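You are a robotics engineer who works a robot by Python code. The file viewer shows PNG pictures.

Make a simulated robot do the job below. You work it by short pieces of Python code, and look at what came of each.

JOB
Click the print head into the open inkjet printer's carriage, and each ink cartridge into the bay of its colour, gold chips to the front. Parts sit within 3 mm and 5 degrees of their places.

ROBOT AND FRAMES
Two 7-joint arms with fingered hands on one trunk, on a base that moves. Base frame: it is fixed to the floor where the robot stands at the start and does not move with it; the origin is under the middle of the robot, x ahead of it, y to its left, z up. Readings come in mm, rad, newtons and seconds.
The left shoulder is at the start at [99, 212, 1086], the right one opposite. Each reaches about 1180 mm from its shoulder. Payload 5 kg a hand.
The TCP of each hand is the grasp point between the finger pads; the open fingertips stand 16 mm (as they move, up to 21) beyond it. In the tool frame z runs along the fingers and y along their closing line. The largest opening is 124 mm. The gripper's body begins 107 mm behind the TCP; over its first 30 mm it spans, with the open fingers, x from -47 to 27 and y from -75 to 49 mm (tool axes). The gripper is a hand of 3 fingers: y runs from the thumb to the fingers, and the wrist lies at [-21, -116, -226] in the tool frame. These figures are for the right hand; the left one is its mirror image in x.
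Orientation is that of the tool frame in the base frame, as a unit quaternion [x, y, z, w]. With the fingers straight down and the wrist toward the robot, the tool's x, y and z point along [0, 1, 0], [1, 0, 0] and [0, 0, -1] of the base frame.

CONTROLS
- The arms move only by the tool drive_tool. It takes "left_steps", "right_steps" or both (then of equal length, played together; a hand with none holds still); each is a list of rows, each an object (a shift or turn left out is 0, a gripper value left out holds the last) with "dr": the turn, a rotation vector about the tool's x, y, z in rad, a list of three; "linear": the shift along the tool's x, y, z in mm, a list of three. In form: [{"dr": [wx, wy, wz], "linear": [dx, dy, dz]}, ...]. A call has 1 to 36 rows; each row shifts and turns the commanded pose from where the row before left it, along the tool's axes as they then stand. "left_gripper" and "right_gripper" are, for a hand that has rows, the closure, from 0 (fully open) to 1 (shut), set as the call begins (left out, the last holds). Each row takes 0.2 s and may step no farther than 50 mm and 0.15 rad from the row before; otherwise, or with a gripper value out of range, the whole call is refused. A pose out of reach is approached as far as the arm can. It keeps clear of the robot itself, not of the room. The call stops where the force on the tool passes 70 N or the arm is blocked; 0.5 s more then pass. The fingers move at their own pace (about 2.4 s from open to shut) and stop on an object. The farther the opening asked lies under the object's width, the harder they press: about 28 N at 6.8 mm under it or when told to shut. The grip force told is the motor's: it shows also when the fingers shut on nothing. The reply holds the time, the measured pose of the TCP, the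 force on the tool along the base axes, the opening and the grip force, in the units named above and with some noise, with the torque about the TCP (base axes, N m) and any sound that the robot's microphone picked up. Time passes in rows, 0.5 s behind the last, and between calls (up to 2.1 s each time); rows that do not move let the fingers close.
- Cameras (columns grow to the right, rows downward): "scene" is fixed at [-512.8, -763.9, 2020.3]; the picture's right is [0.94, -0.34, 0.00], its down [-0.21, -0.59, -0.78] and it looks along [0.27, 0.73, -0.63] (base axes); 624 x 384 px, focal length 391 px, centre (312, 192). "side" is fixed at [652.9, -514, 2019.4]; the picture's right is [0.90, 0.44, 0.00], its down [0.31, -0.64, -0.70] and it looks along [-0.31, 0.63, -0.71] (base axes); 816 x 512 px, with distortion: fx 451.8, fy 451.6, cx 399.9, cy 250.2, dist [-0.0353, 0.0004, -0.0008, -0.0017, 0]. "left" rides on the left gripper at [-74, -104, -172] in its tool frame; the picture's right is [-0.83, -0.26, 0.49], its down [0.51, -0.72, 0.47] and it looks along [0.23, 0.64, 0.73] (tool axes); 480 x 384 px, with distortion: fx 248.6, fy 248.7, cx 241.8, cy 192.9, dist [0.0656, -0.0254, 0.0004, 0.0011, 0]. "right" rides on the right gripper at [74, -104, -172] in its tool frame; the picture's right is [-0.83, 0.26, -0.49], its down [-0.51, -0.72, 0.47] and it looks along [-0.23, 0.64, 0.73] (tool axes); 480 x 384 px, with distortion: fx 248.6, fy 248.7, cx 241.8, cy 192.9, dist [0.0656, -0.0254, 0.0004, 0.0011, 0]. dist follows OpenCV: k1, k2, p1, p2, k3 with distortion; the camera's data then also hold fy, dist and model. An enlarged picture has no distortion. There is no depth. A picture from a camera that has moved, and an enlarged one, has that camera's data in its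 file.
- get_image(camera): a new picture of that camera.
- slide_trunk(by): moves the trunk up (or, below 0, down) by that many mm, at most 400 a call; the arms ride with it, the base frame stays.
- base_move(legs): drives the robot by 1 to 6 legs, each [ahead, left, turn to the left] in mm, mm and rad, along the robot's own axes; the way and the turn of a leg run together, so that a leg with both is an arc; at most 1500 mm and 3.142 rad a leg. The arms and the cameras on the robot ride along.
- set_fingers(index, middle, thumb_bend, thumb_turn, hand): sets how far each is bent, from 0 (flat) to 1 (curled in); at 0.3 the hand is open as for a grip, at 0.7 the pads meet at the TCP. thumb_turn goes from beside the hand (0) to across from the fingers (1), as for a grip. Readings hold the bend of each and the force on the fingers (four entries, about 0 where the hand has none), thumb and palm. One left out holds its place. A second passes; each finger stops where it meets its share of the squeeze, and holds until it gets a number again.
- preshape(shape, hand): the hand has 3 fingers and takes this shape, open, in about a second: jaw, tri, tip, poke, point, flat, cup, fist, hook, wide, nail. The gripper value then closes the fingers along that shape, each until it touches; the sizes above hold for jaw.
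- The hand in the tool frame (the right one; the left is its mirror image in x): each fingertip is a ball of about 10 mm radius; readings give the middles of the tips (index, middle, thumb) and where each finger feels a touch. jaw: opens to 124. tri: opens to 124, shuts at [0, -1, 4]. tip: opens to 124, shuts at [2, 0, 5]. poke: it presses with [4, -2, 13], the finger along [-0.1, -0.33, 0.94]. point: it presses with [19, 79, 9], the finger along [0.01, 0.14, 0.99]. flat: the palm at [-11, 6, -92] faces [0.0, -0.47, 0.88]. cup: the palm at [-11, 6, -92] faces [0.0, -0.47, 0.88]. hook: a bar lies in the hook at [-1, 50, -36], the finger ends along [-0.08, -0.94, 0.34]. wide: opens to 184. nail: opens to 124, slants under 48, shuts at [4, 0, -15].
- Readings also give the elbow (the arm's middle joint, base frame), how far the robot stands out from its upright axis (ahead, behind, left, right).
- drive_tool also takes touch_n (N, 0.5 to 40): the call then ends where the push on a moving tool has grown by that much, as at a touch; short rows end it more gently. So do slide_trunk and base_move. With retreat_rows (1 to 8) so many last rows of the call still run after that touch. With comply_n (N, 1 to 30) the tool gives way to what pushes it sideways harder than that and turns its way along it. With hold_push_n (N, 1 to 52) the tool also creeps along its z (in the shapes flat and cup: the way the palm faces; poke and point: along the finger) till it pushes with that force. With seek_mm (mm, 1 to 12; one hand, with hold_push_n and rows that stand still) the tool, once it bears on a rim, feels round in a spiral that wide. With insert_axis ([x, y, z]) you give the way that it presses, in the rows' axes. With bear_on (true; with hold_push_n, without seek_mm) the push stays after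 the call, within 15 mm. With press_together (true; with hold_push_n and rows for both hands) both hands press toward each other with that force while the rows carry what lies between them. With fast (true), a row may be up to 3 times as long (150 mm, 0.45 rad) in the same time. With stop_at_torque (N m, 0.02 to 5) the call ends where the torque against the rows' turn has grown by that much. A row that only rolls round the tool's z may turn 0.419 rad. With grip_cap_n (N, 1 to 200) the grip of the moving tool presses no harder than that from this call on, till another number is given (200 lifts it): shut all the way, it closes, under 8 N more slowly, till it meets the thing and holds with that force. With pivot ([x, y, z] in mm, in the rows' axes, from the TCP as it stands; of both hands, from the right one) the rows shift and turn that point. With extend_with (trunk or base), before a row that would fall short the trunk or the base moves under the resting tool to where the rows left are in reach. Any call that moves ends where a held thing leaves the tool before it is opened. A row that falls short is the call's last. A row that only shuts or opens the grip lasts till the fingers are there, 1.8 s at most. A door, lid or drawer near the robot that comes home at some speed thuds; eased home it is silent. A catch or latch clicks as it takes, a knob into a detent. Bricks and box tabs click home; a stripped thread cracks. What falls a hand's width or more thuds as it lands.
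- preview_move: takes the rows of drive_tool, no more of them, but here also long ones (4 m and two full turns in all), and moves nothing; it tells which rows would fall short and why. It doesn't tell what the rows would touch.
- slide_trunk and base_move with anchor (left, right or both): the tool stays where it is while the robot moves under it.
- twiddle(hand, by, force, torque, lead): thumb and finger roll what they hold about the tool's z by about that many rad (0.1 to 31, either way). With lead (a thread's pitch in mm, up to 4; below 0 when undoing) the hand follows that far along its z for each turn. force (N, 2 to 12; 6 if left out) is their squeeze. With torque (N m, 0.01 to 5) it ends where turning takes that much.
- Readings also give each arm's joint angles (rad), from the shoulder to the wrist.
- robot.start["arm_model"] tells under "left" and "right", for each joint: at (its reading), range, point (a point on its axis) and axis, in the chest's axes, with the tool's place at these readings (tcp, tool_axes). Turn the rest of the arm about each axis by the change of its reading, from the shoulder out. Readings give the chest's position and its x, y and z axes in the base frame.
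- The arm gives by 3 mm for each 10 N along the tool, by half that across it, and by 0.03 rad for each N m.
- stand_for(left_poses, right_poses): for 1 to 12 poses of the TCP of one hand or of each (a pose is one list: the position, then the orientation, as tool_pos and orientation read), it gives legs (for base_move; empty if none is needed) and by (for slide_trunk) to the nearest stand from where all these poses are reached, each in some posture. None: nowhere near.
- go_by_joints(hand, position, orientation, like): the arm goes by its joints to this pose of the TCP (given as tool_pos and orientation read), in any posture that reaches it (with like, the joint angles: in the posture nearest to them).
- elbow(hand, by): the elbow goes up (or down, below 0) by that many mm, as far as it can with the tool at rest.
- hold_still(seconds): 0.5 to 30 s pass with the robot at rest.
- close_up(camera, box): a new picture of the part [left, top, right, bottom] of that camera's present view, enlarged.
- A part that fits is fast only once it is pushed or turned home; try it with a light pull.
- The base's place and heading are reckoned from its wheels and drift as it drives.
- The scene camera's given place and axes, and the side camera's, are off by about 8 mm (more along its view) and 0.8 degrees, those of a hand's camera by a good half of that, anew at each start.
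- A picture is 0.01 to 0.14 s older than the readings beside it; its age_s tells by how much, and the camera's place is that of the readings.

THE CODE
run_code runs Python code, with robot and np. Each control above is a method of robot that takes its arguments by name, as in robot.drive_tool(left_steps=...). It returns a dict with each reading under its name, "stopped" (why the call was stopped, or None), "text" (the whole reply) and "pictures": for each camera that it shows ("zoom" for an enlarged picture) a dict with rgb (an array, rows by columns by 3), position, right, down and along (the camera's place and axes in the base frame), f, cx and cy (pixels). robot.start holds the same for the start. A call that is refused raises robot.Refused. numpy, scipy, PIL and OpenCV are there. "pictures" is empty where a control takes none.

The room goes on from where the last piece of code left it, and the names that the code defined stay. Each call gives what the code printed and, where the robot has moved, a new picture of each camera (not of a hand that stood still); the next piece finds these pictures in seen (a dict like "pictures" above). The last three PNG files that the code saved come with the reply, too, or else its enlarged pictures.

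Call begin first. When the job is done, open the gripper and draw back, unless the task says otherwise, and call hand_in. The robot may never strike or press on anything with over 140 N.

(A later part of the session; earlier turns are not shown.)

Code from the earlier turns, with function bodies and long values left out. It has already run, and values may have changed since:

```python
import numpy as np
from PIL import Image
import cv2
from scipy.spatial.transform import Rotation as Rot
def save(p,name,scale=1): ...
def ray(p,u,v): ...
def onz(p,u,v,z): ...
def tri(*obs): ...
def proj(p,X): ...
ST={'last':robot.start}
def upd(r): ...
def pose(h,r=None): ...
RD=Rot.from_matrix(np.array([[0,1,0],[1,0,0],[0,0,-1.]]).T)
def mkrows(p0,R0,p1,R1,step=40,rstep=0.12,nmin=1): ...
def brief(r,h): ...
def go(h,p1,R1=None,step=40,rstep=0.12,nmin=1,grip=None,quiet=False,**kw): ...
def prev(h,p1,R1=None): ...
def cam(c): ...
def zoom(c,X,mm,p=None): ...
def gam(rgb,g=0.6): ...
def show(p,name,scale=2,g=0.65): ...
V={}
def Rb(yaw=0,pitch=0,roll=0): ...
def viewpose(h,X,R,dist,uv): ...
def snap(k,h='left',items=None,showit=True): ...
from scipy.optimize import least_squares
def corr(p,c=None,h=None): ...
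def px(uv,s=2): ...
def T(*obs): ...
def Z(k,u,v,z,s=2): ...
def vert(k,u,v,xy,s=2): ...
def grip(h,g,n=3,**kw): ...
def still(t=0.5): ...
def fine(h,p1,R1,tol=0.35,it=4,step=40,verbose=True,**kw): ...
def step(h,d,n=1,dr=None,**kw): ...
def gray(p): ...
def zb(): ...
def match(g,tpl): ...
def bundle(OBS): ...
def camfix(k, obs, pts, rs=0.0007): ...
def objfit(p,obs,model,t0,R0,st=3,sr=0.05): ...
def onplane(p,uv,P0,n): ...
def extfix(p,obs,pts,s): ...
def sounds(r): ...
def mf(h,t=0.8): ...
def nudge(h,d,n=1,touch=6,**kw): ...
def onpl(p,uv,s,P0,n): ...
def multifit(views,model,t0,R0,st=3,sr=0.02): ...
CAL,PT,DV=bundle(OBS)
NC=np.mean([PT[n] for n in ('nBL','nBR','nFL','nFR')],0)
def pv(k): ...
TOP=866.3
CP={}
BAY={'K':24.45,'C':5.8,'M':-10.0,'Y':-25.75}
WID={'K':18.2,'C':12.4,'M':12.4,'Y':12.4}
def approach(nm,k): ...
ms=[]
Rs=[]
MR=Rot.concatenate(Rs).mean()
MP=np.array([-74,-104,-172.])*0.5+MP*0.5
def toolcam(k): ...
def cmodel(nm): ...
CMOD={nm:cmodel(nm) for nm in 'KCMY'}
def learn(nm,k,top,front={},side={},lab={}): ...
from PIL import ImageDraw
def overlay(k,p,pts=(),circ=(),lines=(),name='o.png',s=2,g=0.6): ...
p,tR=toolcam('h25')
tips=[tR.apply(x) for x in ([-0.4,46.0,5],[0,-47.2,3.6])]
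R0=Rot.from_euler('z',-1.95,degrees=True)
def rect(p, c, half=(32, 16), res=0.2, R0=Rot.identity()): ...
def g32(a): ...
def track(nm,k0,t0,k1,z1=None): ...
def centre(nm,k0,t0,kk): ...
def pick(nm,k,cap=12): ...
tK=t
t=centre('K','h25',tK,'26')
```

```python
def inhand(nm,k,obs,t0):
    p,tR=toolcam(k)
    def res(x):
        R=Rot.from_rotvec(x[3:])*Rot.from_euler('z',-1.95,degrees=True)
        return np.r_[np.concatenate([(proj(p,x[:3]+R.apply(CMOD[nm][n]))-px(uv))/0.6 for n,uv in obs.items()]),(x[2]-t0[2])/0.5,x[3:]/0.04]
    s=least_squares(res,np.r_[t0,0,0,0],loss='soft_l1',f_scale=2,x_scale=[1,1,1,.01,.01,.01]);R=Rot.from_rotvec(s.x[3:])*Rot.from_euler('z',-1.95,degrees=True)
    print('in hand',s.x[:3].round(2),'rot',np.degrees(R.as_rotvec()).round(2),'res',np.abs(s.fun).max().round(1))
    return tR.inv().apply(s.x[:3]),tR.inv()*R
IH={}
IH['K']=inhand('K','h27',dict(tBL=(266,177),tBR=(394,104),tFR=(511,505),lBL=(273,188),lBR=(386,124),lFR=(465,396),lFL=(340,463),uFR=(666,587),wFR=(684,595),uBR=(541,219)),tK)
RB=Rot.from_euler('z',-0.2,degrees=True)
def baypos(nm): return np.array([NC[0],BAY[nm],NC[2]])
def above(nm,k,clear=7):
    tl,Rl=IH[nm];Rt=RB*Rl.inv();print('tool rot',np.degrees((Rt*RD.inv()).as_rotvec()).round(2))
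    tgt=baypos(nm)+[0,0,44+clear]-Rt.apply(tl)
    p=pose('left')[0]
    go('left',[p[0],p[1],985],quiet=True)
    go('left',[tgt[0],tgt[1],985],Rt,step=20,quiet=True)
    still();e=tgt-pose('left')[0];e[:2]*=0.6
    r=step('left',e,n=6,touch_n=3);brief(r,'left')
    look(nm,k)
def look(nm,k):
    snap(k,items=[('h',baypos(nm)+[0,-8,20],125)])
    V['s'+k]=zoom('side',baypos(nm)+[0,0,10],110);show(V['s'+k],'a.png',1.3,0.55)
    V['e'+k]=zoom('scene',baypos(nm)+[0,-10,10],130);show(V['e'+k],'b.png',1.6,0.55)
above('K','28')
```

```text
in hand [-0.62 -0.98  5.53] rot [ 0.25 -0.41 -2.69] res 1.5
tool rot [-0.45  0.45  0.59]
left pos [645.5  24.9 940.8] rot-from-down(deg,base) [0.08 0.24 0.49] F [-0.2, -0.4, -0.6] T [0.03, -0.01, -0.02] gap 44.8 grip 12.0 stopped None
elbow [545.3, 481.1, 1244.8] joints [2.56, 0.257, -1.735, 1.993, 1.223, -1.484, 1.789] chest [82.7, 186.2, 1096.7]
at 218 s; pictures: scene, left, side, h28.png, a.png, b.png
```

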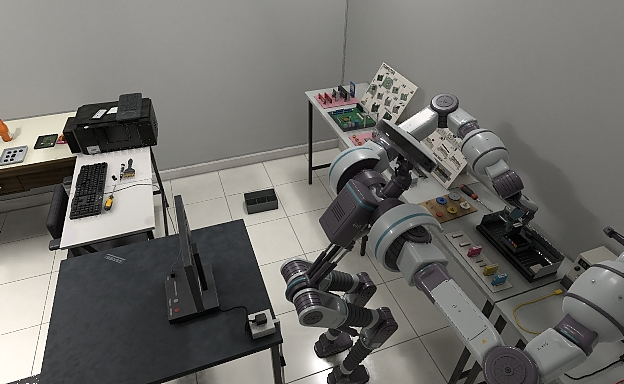

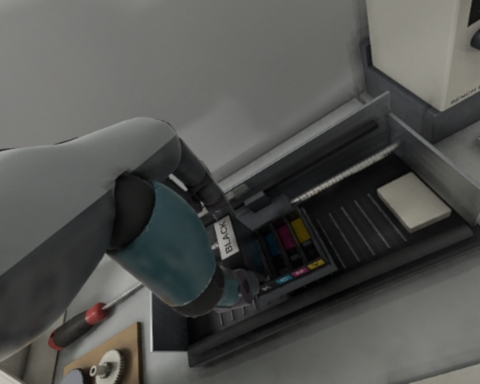

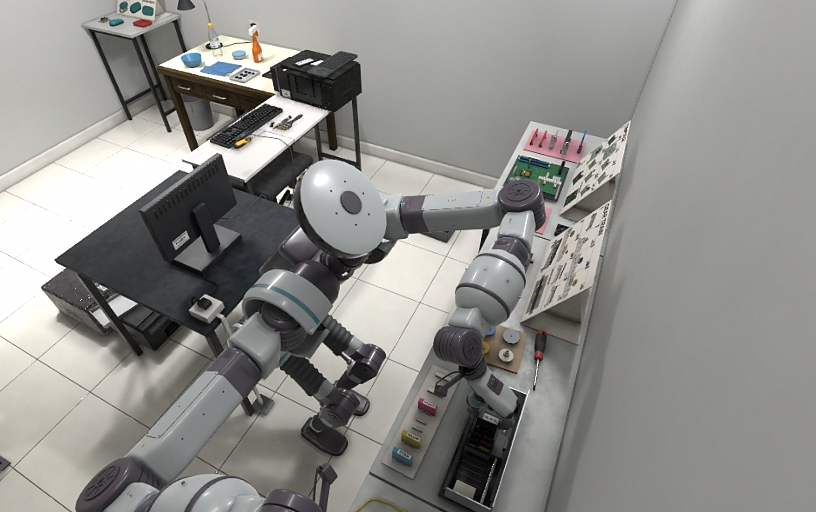

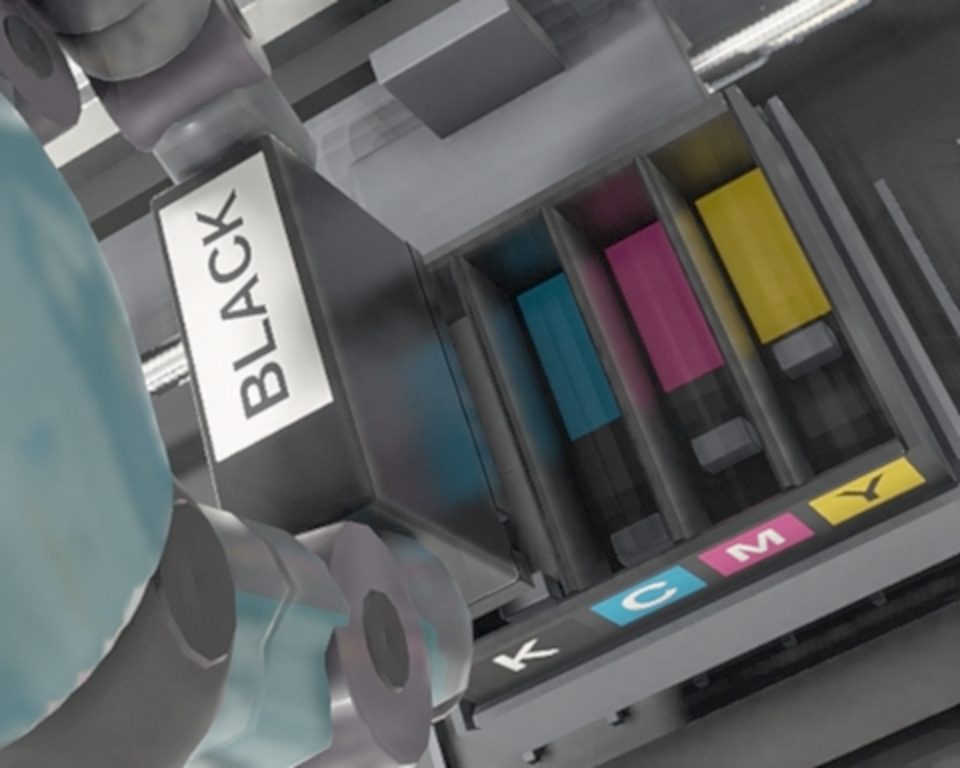

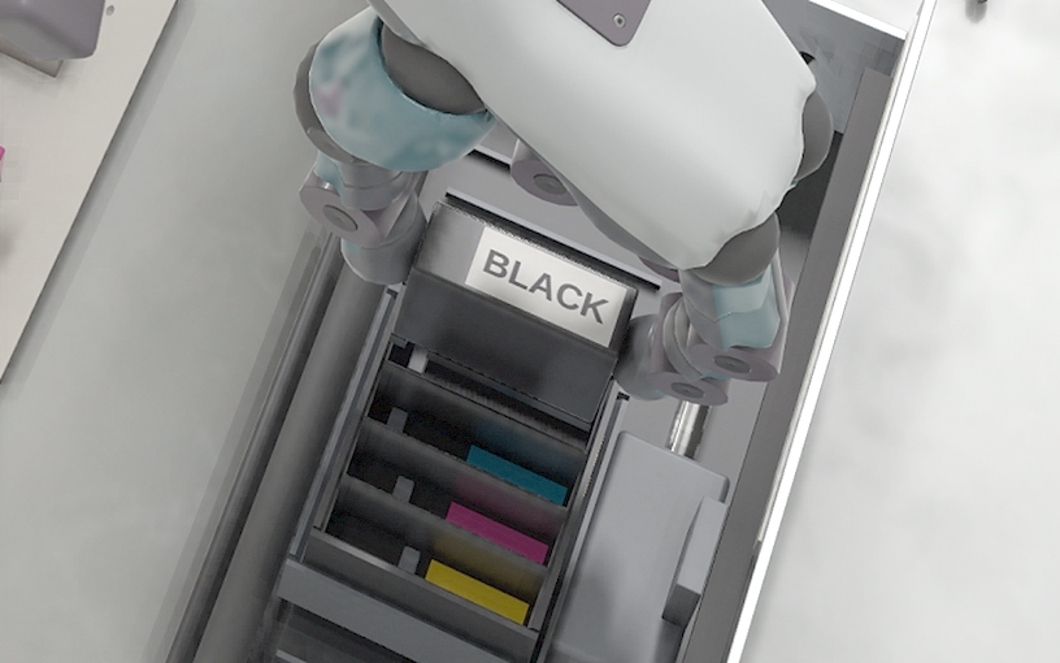

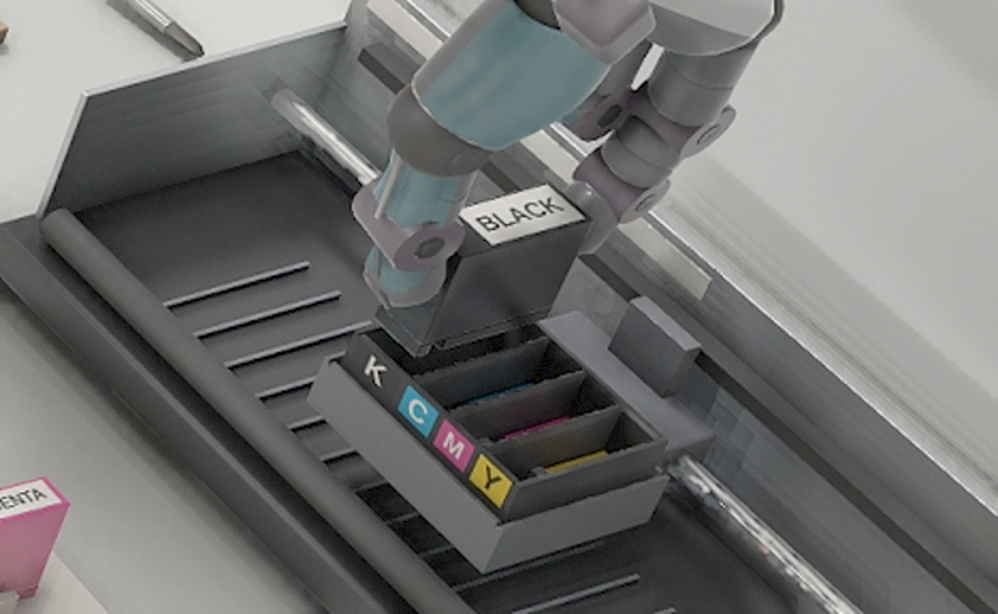

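```python
REF={'h28':dict(nBR=(733,86),dKC=(453,256),dCM=(544,208),dMY=(640,157),YBL=(695,203),YBR=(756,168),YFR=(832,313),YFL=(763,346),MBL=(605,251),MBR=(660,221),MFR=(724,363),MFL=(668,394),CBL=(517,297),CFR=(621,417),CFL=(572,441),LY1=(809,503),LY2=(903,457),LY3=(926,481),LY4=(834,526),LM1=(698,557),LM2=(790,512),LM3=(814,533),LM4=(723,577),LC1=(590,608),LC2=(680,565),LC3=(708,585),LC4=(618,627),tab=(443,139),cBR=(775,96))}
def cartworld(nm,k,pw):
    # world pose of the held cartridge, given the picture's fixed camera pw
    p,tR=toolcam(k);A=Rot.from_matrix(np.array([pw['right'],pw['down'],pw['along']]).T)*Rot.from_matrix(np.array([p['right'],p['down'],p['along']]).T).inv()
    tl,Rl=IH[nm];t=pw['position']+A.apply(tR.apply(tl)-p['position']);R=A*tR*Rl
    bot=t+R.apply([0,0,-44]);off=bot-baypos(nm)
    print('bottom offset',off.round(2),'top offset',(t-baypos(nm)).round(2),'rot',np.degrees(R.as_rotvec()).round(2));return off,t,R
pw=camfix('h28',REF['h28'],PT)
off,t,R=cartworld('K','h28',pw)
oK=dict(lBL=(159,211),lBR=(261,151),lFR=(333,402),lFL=(217,462),tFR=(375,500),uFR=(521,577),wFR=(537,586),uBR=(407,241))
t2,R2=multifit([(pw,oK,2,0.6)],CMOD['K'],t,R,st=0.7);print((t2+R2.apply([0,0,-44])-baypos('K')).round(2))
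overlay('h28',pw,pts=[t+R.apply(v) for v in CMOD['K'].values()]+[PT[n] for n in REF['h28']])
```

```text
h28 camfix [ 0.52  0.35 -1.65] [ 0.01  0.04 -0.01] res 6.6
bottom offset [-0.95  0.14  6.77] top offset [-1.09 -0.24 50.77] rot [ 0.5  -0.18 -0.27]
obj [642.92  24.14 947.05] rot [ 0.03  0.41 -0.2 ] res 0.9 sd [0.19 0.16 0.35] [0.19 0.16 0.16]
[-1.42 -0.29  7.23]
at 218 s; pictures: o.png
```

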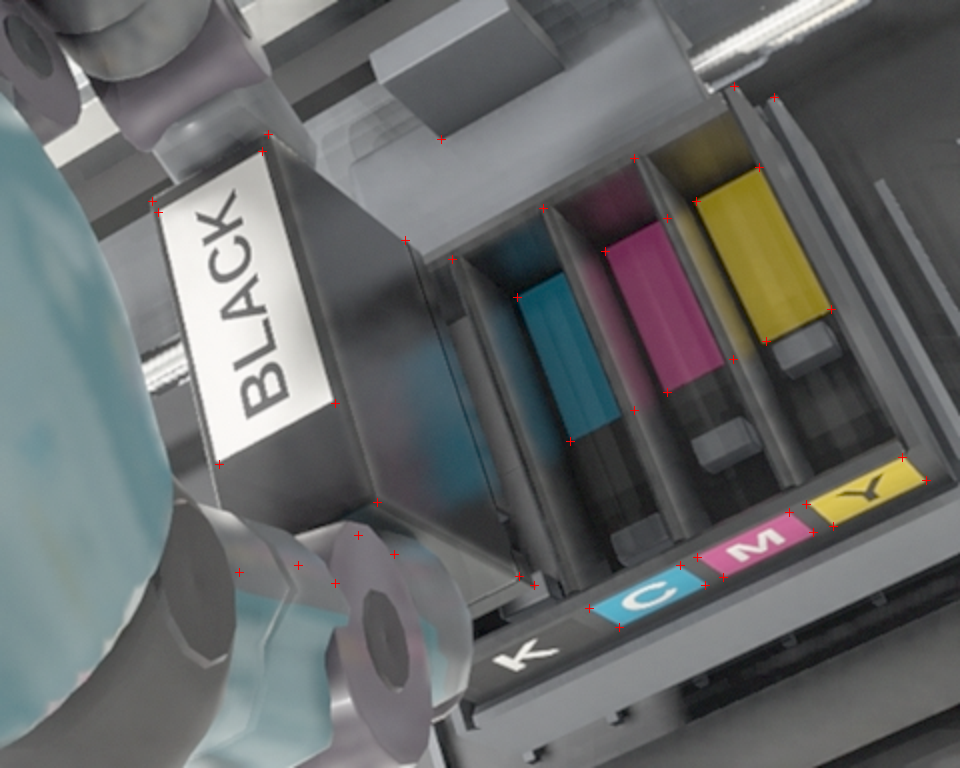

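```python
for n in ('CFR','MBR','MFR'):REF['h28'].pop(n)
def nudge(h,d,n=1,touch=6,t=0.6,**kw):
    r=step(h,d,n=n,touch_n=touch,**kw);s=sounds(r);st=r['stopped'];f,r=mf(h,t);s+=sounds(r)
    ff=r[h+'_finger forces']
    print(np.round(d,1),'pos',r[h+'_tool_pos'],'F',f,'T',r[h+'_wrist_torque'],'ff',ff[0],ff[4],'gap',r[h+'_finger_gap'],s,(st or '')[:30])
    return f,st,s
def lower(zmin,first=None,lim=3):
    F0,_=mf('left',1.5);print('F0',F0)
    if first is not None: nudge('left',first,n=2)
    for i in range(16):
        f,st,s=nudge('left',[0,0,-2.5])
        if s or st or np.linalg.norm(f-F0)>lim or pose('left')[0][2]<zmin:break
    return F0
F0=lower(914,[0.6,0,-3])
look('K','29')
```

```text
F0 [-0.22 -0.04 -0.36]
[ 0.6  0.  -3. ] pos [643.6, 26.0, 938.1] F [-0.09  0.19 -0.56] T [0.02, 0.01, 0.01] ff 11.7 11.7 gap 45.2 [] 
[ 0.   0.  -2.5] pos [645.7, 25.8, 934.5] F [-0.02 -0.17 -0.49] T [-0.04, -0.01, -0.01] ff 11.7 11.7 gap 45.2 [] 
[ 0.   0.  -2.5] pos [643.6, 27.7, 932.5] F [ 1.02 -0.41  0.7 ] T [-0.04, 0.0, 0.02] ff 12.3 11.9 gap 45.2 [] 
[ 0.   0.  -2.5] pos [645.4, 25.7, 932.1] F [ 2.61 -0.51  2.74] T [0.01, -0.04, -0.06] ff 13.4 11.1 gap 45.2 [] 
elbow [547.5, 482.4, 1235.9] joints [2.548, 0.257, -1.742, 1.998, 1.208, -1.482, 1.798] chest [82.8, 186.2, 1096.7]
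at 225 s; pictures: scene, left, side, h29.png, a.png, b.png
```

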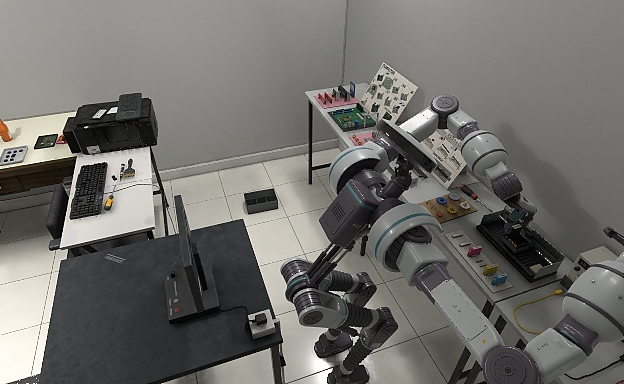

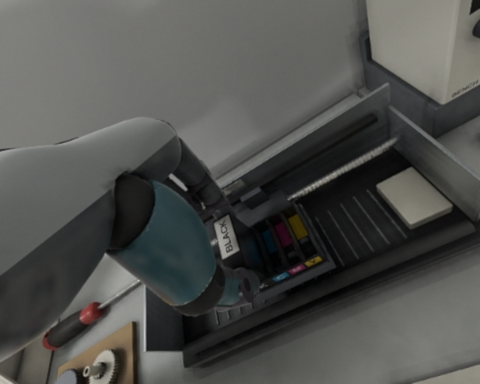

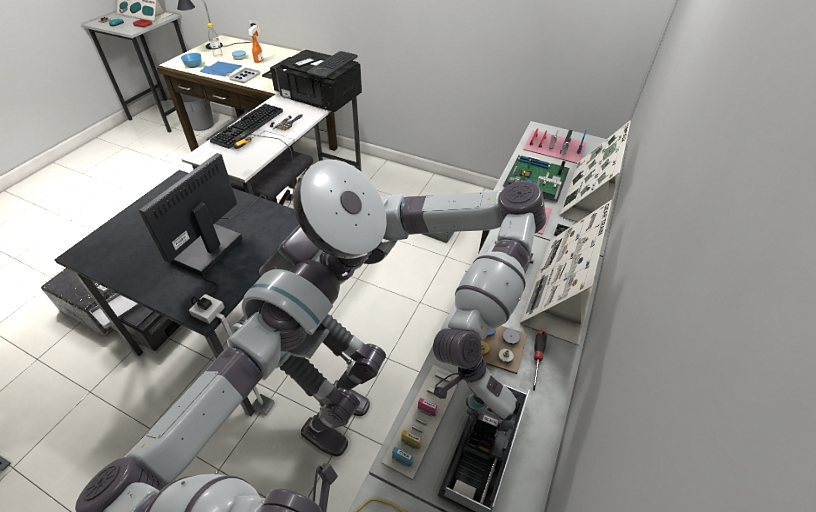

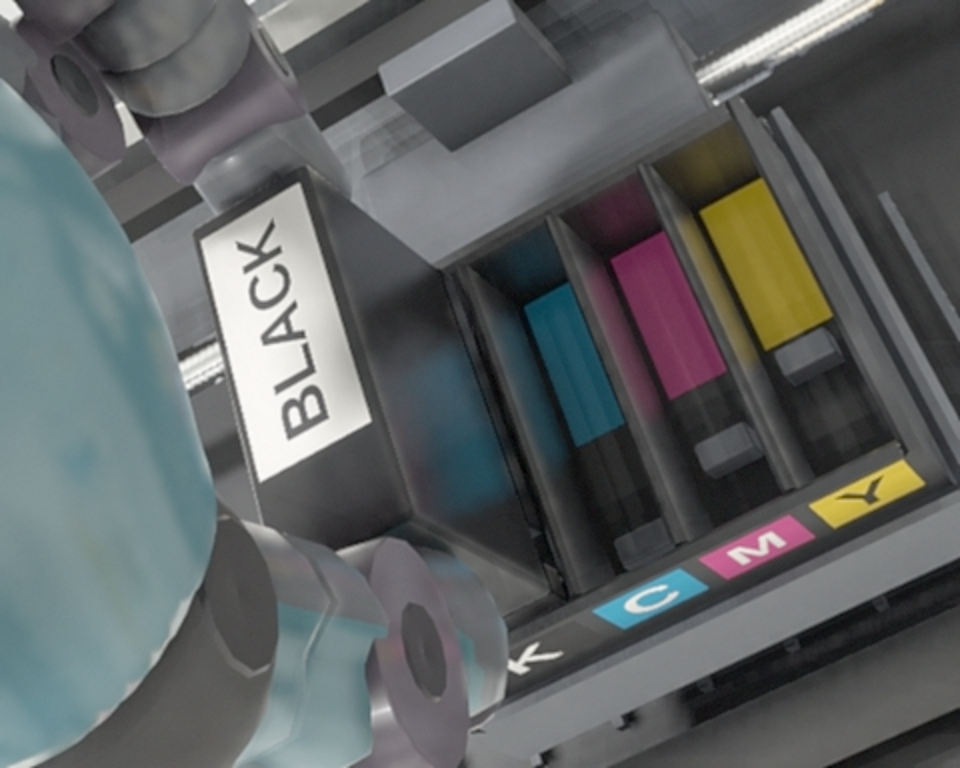

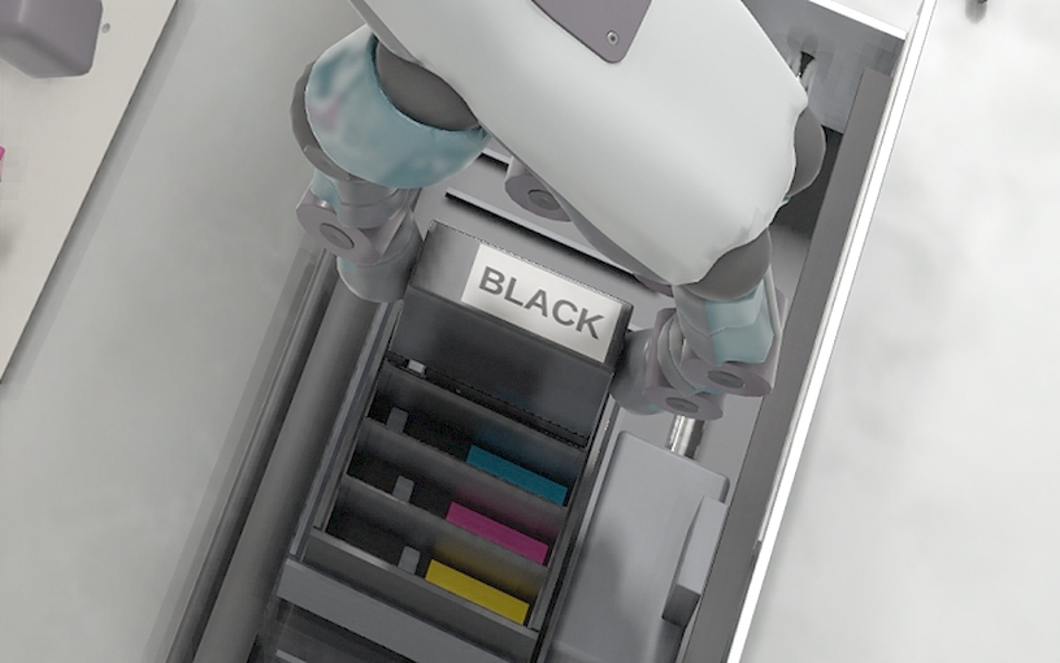

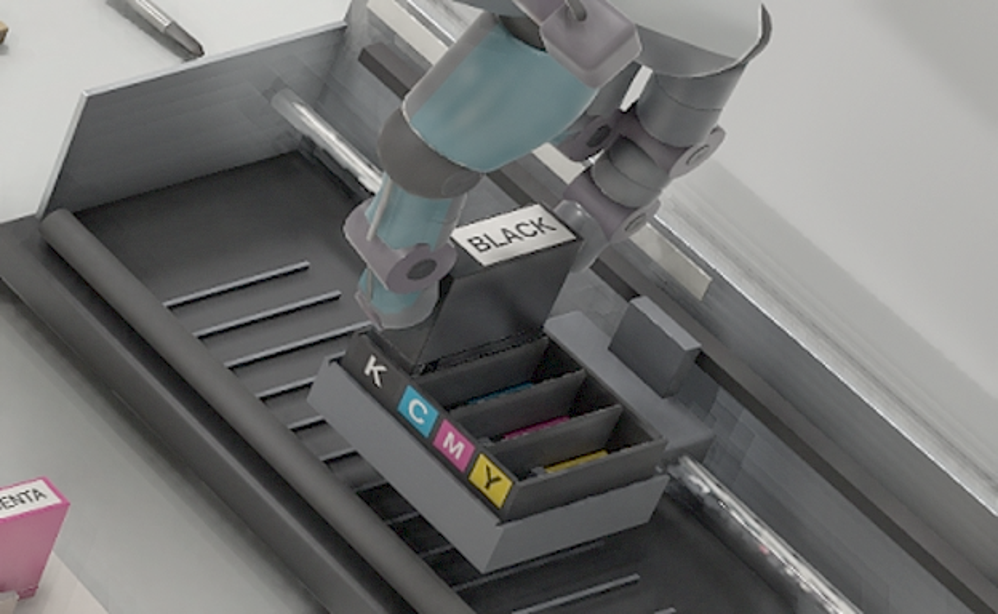

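```python
def insert(F0,zseat,maxn=20,fmax=14):
    f,_=mf('left');f=f-F0
    for i in range(maxn):
        z=pose('left')[0][2]
        lat=np.where(np.abs(f[:2])>0.6,np.clip(f[:2]*0.4,-1.2,1.2),0)
        near=z<zseat+3.5
        dz=(-1.5 if near else -2.5) if (f[2]<2.5 or near) else 0
        if dz==0 and not lat.any(): print('blocked');return False
        f,st,s=nudge('left',[lat[0],lat[1],dz],touch=10 if near else 6);f=f-F0
        if s: return True
        if f[2]>fmax or z<zseat-5: print('limit');return False
    return False
ok=insert(F0,878.3+44-5.5)
look('K','30')
```

```text
[1. 0. 0.] pos [646.2, 25.9, 928.9] F [-0.1  -0.16 -0.17] T [0.01, 0.03, -0.01] ff 12.1 12.2 gap 46.1 [] 
[ 0.   0.  -2.5] pos [645.9, 25.4, 928.0] F [-0.18 -0.3   1.13] T [-0.03, 0.05, -0.01] ff 11.9 12.3 gap 45.9 [] 
[ 0.   0.  -2.5] pos [645.9, 24.9, 926.9] F [ 0.31 -0.23  2.89] T [0.0, -0.01, -0.01] ff 12.3 12.4 gap 45.9 [] 
blocked
elbow [548.3, 480.6, 1233.5] joints [2.539, 0.255, -1.747, 1.997, 1.197, -1.48, 1.801] chest [82.6, 186.3, 1096.7]
at 231 s; pictures: scene, left, side, h30.png, a.png, b.png
```

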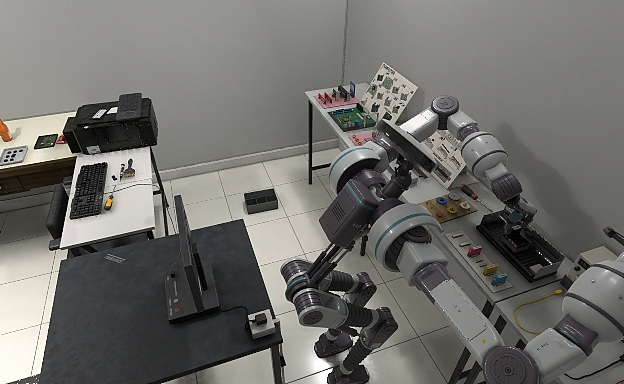

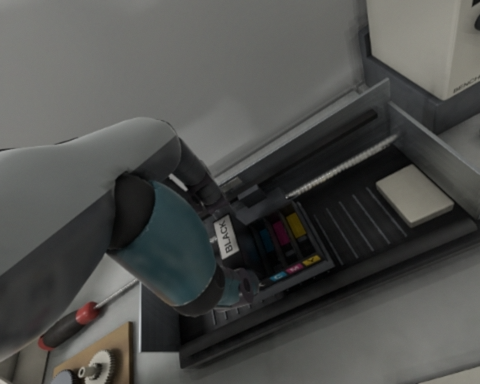

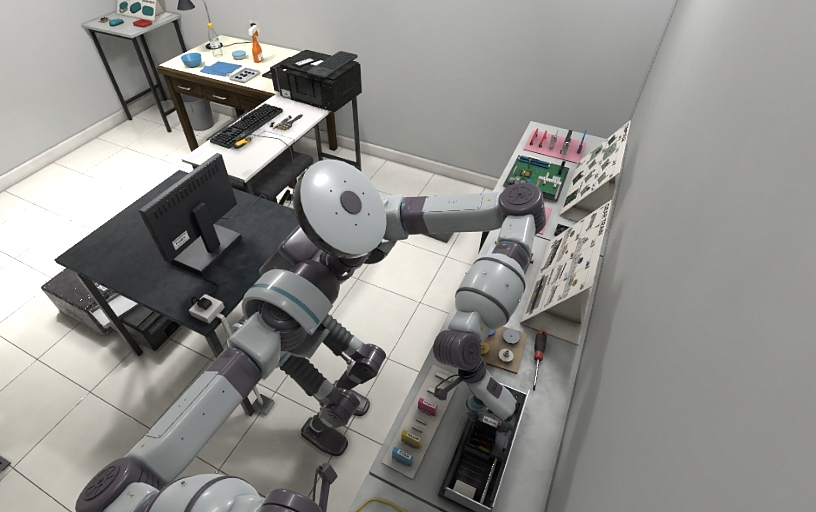

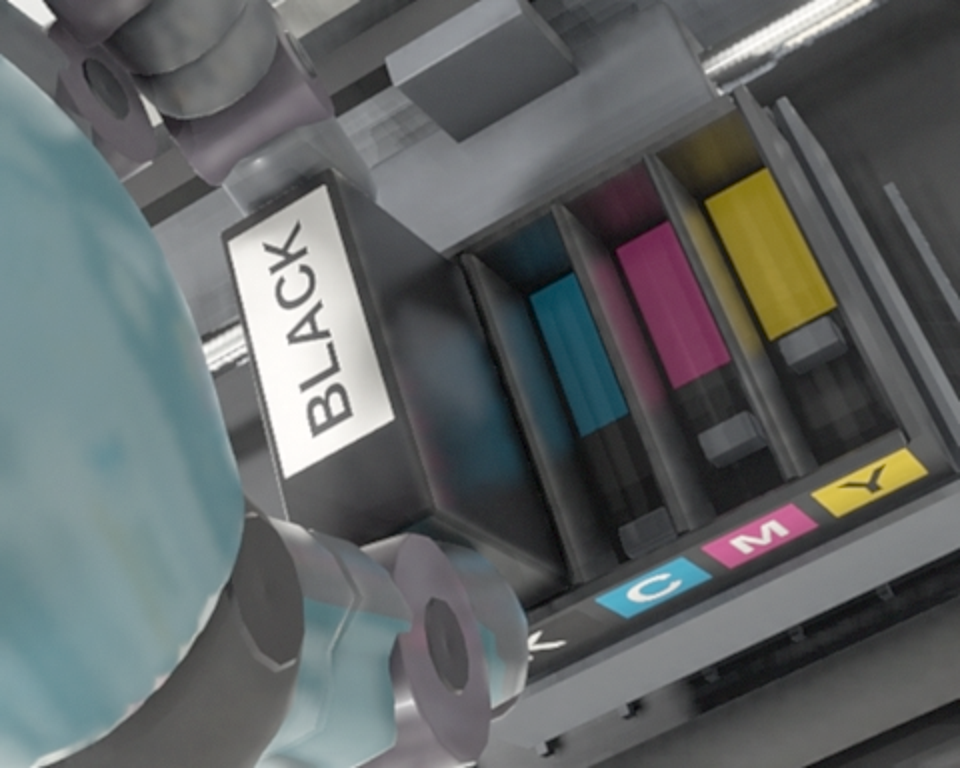

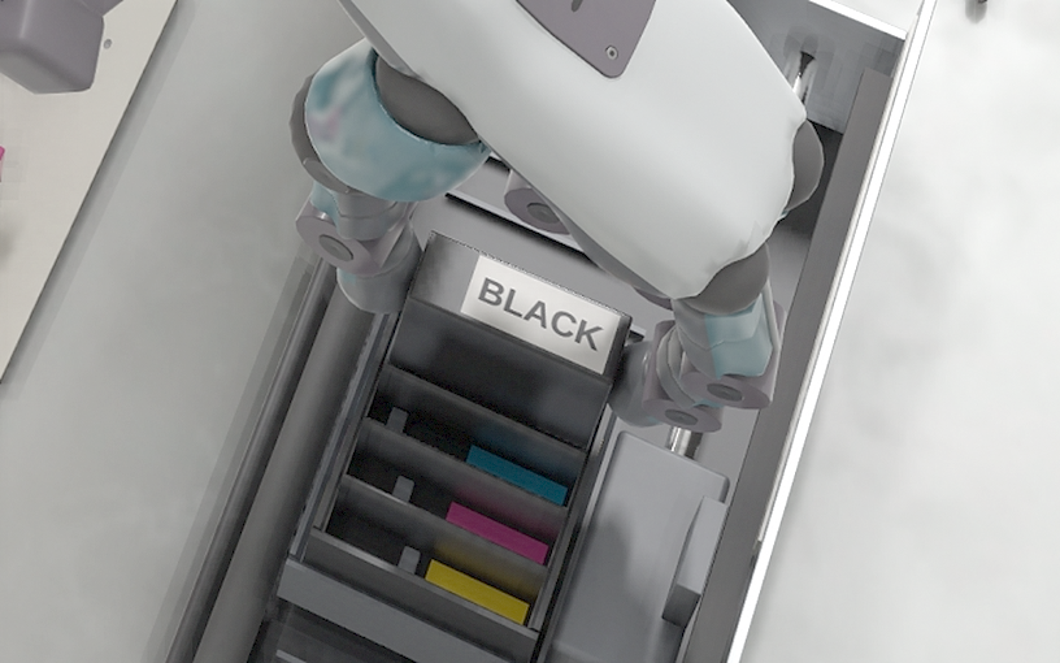

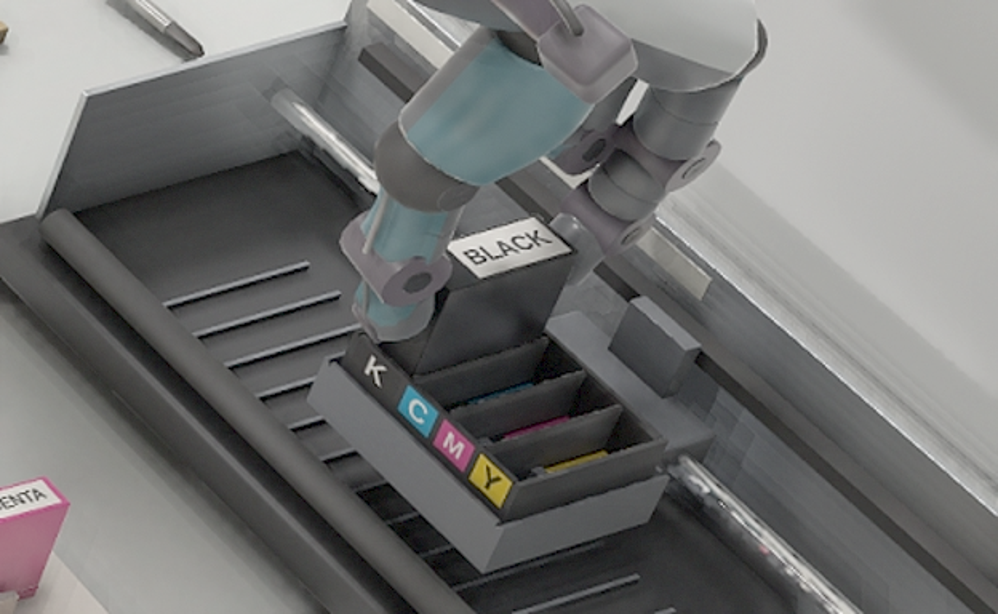

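```python
def autofix(k,ref='h28',skip=()):
    p0=V[ref];p1=corr(V[k]);g0=gray(p0);g1=gray(V[k]);obs={}
    for n,uv in REF[ref].items():
        if n in skip:continue
        u0=px(uv);u1=proj(p1,PT[n]);X=PT[n]
        sc=(p1['f']/((X-p1['position'])@p1['along']))/(p0['f']/((X-p0['position'])@p0['along']))
        if not(12<u0[0]<468 and 12<u0[1]<372 and 26<u1[0]<454 and 26<u1[1]<358):continue
        Mx=np.array([[1/sc,0,u0[0]-10/sc],[0,1/sc,u0[1]-10/sc]]);tp_=cv2.warpAffine(g0,Mx,(21,21),flags=cv2.INTER_LINEAR|cv2.WARP_INVERSE_MAP)
        c=np.round(u1).astype(int);win=g1[c[1]-24:c[1]+25,c[0]-24:c[0]+25]
        m=cv2.matchTemplate(win,tp_,cv2.TM_CCOEFF_NORMED);_,mx,_,(x,y)=cv2.minMaxLoc(m)
        if mx<0.85 or not(0<x<28 and 0<y<28):continue
        q=match(win,tp_)-0.5+c-24;obs[n]=(q+0.5)*2-0.5
    print(len(obs),'pts',end=' ');return camfix(k,obs,PT)
pw=autofix('h30');off,t,R=cartworld('K','h30',pw)
t2,R2=multifit([(pw,dict(lBL=(227,240),lBR=(325,185),lFR=(395,419),lFL=(286,479),tFR=(437,511),tBR=(333,168),tBL=(222,233)),2,0.6)],CMOD['K'],t,R,st=0.7);print((t2-baypos('K')).round(2),(t2+R2.apply([0,0,-44])-baypos('K')).round(2))
V['s30']=zoom('side',baypos('K')+[0,0,10],60);show(V['s30'],'a.png',1.3,0.45)
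z=zoom('left',baypos('K')+[0,-9,0],70);show(z,'b.png',2,0.45)
```

```text
23 pts h30 camfix [ 0.12  1.36 -1.52] [-0.01  0.02 -0.01] res 5.4
bottom offset [-0.34  0.29 -8.06] top offset [-0.48  0.01 35.93] rot [ 0.37 -0.18 -0.24]
obj [644.    24.21 932.05] rot [0.86 0.24 0.33] res 1.9 sd [0.33 0.24 0.51] [0.62 0.37 0.2 ]
[-0.03 -0.24 36.23] [-0.22  0.42 -7.77]
at 231 s; pictures: a.png, b.png
```

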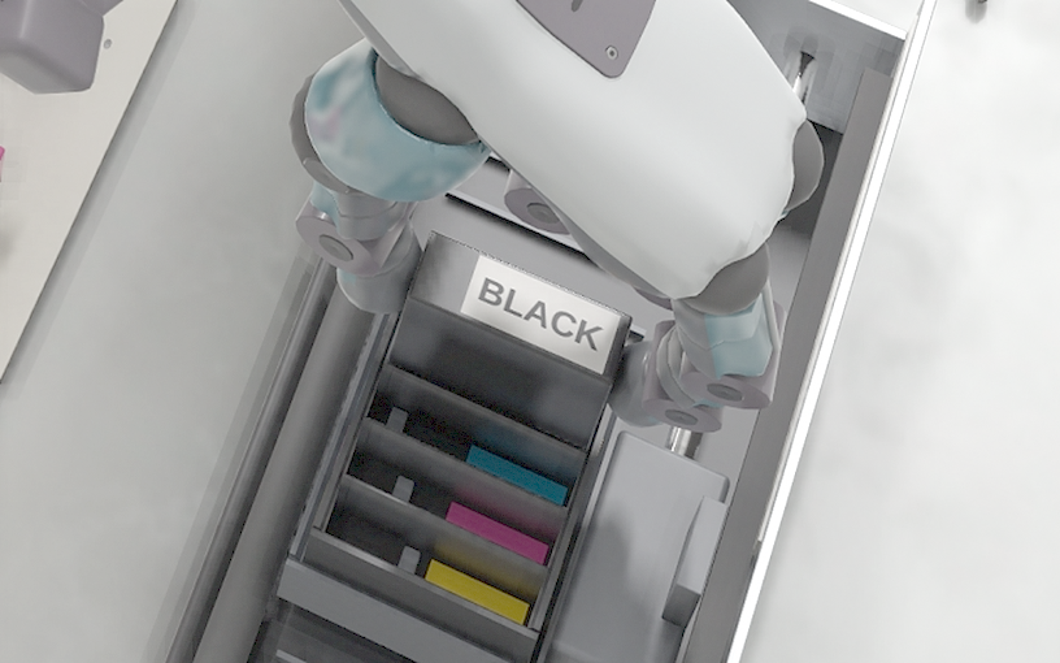

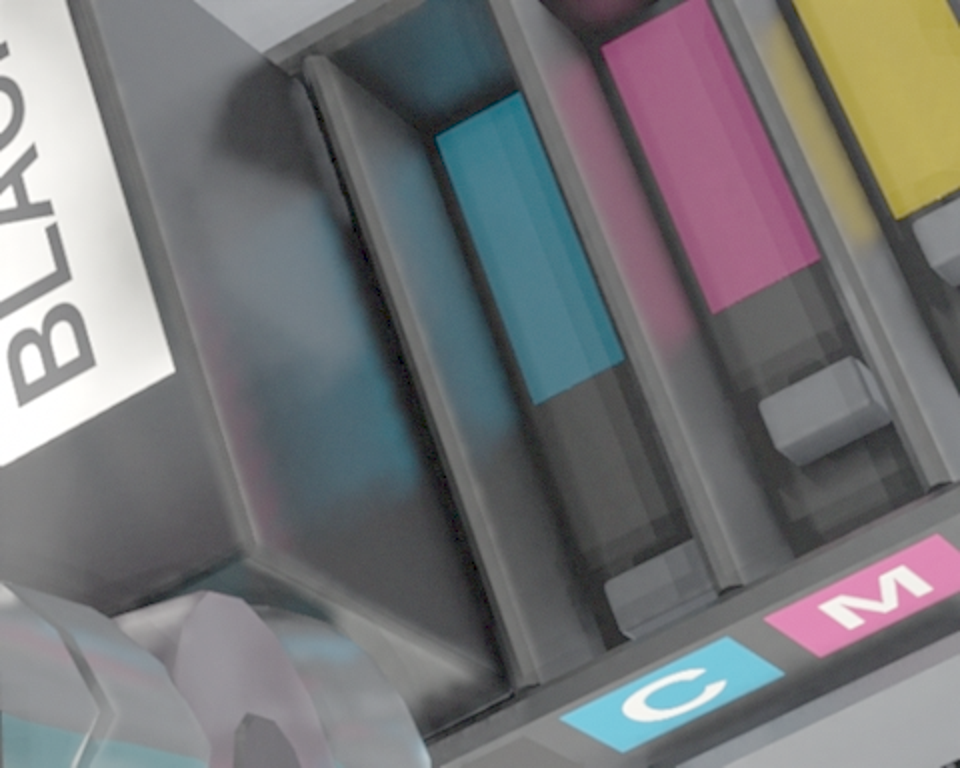

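```python
for i in range(9):
    f,st,s=nudge('left',[0,0,-1.5],touch=8)
    if s or f[2]>9:break
print(ST['last']['left_fingertips'],ST['last']['left_touch'])
look('K','31')
pw=autofix('h31');off,t,R=cartworld('K','h31',pw)
```

```text
[ 0.   0.  -1.5] pos [644.7, 24.9, 925.4] F [-0.02  0.13  2.18] T [-0.03, 0.01, -0.04] ff 12.2 11.9 gap 45.8 [] 
[ 0.   0.  -1.5] pos [645.6, 26.7, 922.9] F [-0.35  0.25  2.  ] T [0.06, 0.02, -0.01] ff 11.8 11.9 gap 45.8 [] 
[ 0.   0.  -1.5] pos [644.3, 25.7, 922.0] F [0.49 0.14 2.62] T [0.01, 0.0, 0.01] ff 12.1 11.9 gap 45.8 [] 
[ 0.   0.  -1.5] pos [645.1, 26.9, 922.2] F [-1.26  0.34  3.31] T [-0.01, -0.01, -0.04] ff 11.4 12.9 gap 46.0 [] 
[ 0.   0.  -1.5] pos [644.9, 26.0, 921.8] F [-1.61  0.83  6.14] T [0.02, 0.03, -0.02] ff 11.7 13.0 gap 46.1 [] 
[ 0.   0.  -1.5] pos [645.6, 26.5, 919.9] F [0.29 0.45 7.64] T [0.01, 0.03, -0.02] ff 12.7 12.2 gap 46.1 [] 
[ 0.   0.  -1.5] pos [644.6, 26.2, 918.5] F [0.94 0.32 8.83] T [-0.01, -0.03, 0.04] ff 13.1 12.2 gap 46.0 [] 
[ 0.   0.  -1.5] pos [644.2, 25.7, 916.8] F [ 1.03 -0.08  6.49] T [0.03, -0.02, 0.01] ff 13.0 12.1 gap 46.1 [] 
[ 0.   0.  -1.5] pos [646.0, 25.8, 916.4] F [1.01 0.28 6.43] T [0.02, 0.01, 0.03] ff 12.6 12.3 gap 46.1 ['heard: snap'] 
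[[-1.5, 30.4, 4.9], [12.8, -2.3, -71.5], [-0.7, -34.7, 2.7]] [[-0.4, 25.3, 5.2], None, [0.1, -26.8, 3.1]]
elbow [550.7, 479.7, 1229.7] joints [2.525, 0.251, -1.754, 2.0, 1.178, -1.478, 1.81] chest [82.4, 186.2, 1096.1]
22 pts h31 camfix [ 0.54 -0.04 -1.38] [ 0.    0.03 -0.02] res 5.6
bottom offset [ -0.29  -0.4  -18.18] top offset [-0.5  -0.73 25.82] rot [ 0.42 -0.27 -0.33]
at 242 s; pictures: scene, left, side, h31.png, a.png, b.png
```

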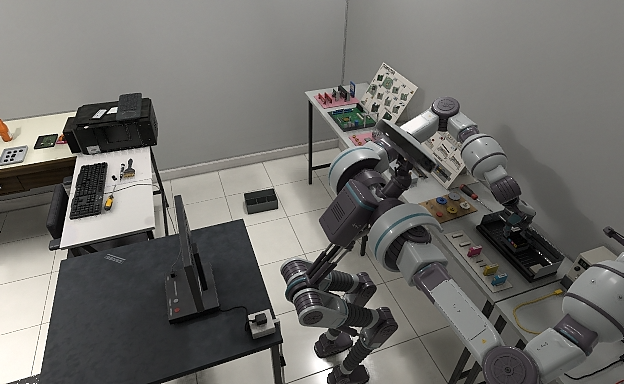

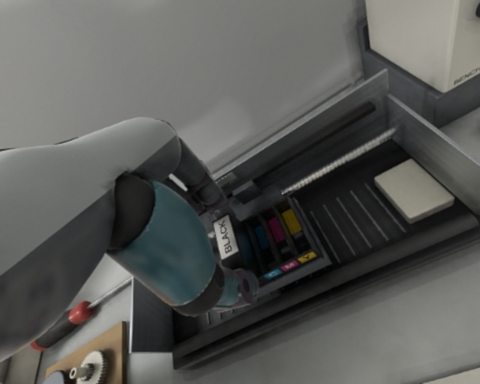

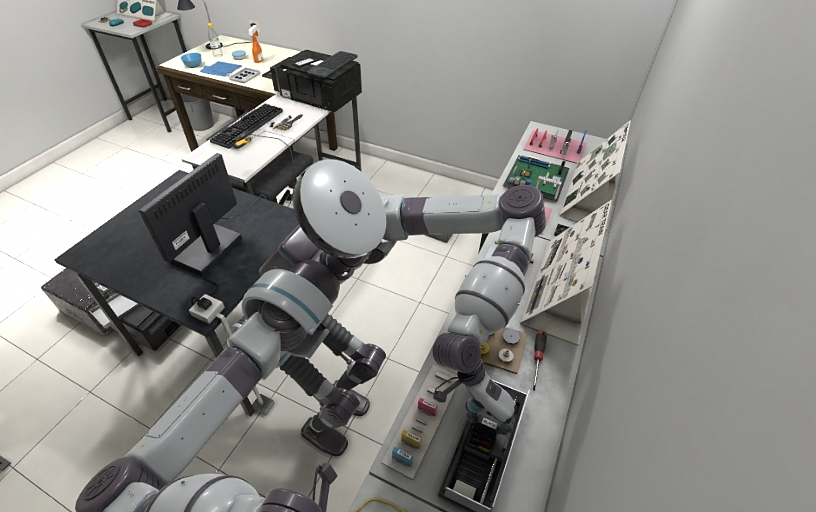

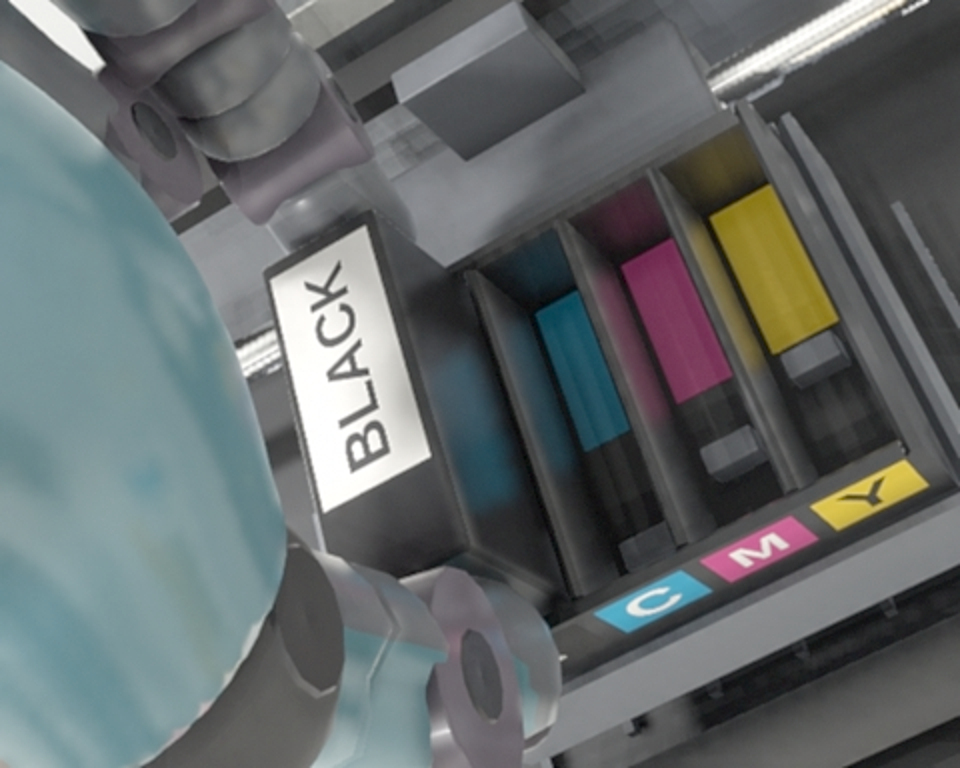

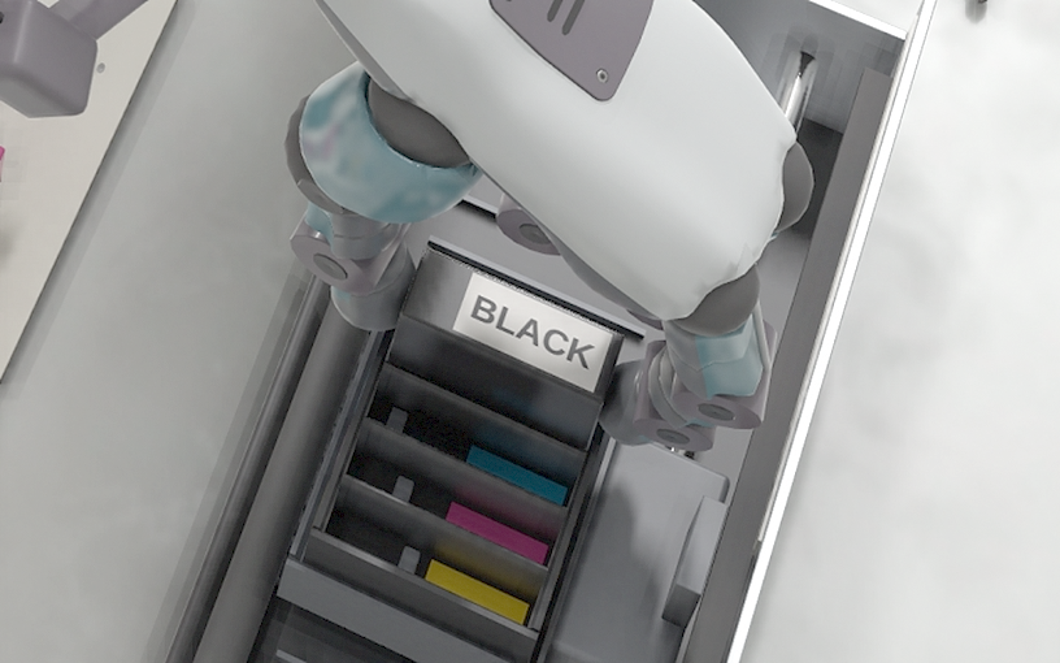

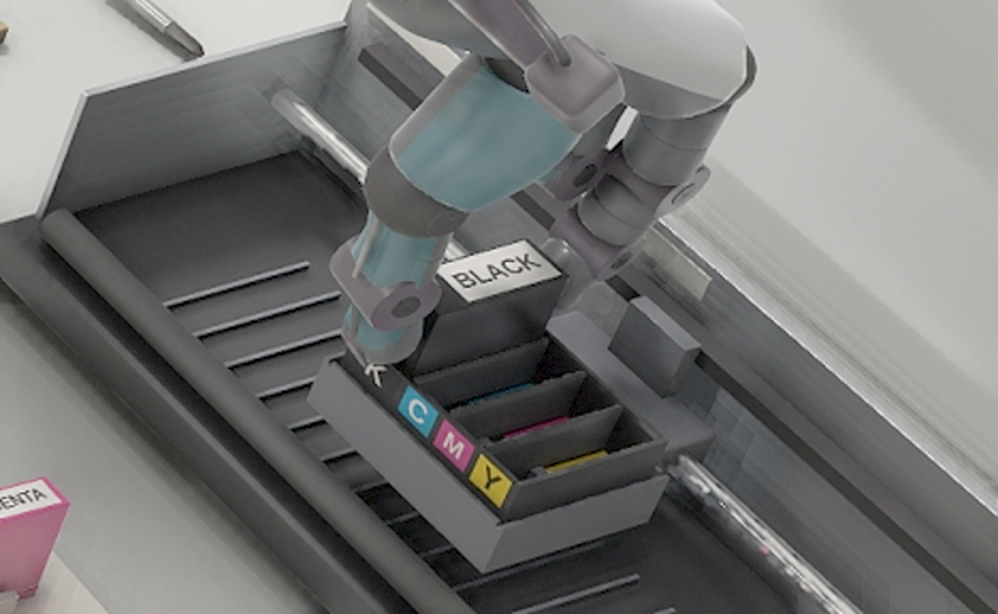

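```python
def finish(nm,k):
    nudge('left',[0,0,-1.5],touch=8)
    for i in range(9):
        f,st,s=nudge('left',[0,0,1.5 if i<2 else 1.0],touch=6)
        if s or f[2]<-3.0:break
    nudge('left',[0,0,-1.2],touch=8)
    r=grip('left',0.47,5);brief(r,'left');print(sounds(r))
    r=step('left',[0,0,24],n=6,touch_n=3);brief(r,'left');print(sounds(r))
    r=step('left',[0,0,30],n=2)
    grip('left',0.42,3)
    look(nm,k)
finish('K','32')
```

```text
[ 0.   0.  -1.5] pos [645.6, 25.5, 914.6] F [-1.06  1.79  9.24] T [-0.01, 0.07, -0.04] ff 12.1 13.0 gap 45.9 [] 
[0.  0.  1.5] pos [645.5, 25.8, 914.8] F [0.68 0.83 6.23] T [0.03, 0.08, -0.07] ff 12.6 12.1 gap 45.8 [] 
[0.  0.  1.5] pos [645.8, 25.7, 915.0] F [-1.37  1.52  4.58] T [0.04, 0.05, -0.05] ff 11.4 12.5 gap 45.8 [] 
[0. 0. 1.] pos [645.6, 25.9, 915.1] F [0.18 0.96 2.7 ] T [0.0, 0.0, -0.06] ff 12.2 11.9 gap 45.8 [] 
[0. 0. 1.] pos [645.2, 25.7, 915.6] F [0.06 0.22 0.83] T [-0.01, 0.01, 0.01] ff 12.0 11.8 gap 45.5 [] 
[0. 0. 1.] pos [645.7, 25.6, 915.9] F [-1.8   1.18 -2.  ] T [0.04, 0.01, -0.04] ff 10.5 12.4 gap 45.5 [] 
[0. 0. 1.] pos [645.7, 25.7, 916.0] F [-1.15  0.47 -3.02] T [-0.01, 0.05, -0.06] ff 11.0 12.0 gap 45.5 [] 
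[ 0.   0.  -1.2] pos [645.0, 25.9, 915.9] F [ 0.09 -0.09 -0.59] T [-0.02, -0.1, -0.11] ff 11.6 11.9 gap 44.1 [] 
left pos [644.9  25.9 915.9] rot-from-down(deg,base) [0.   0.32 0.57] F [0.3, 0.3, 0.6] T [-0.02, 0.02, 0.0] gap 66.2 grip 0.0 stopped None
[]
left pos [646.3  26.1 939.4] rot-from-down(deg,base) [0.   0.32 0.57] F [-0.9, 0.0, 0.4] T [0.0, -0.04, 0.03] gap 66.2 grip 0.0 stopped None
[]
elbow [543.0, 483.8, 1256.2] joints [2.594, 0.26, -1.696, 1.974, 1.271, -1.504, 1.754] chest [82.9, 185.9, 1093.9]
at 257 s; pictures: scene, left, side, h32.png, a.png, b.png
```

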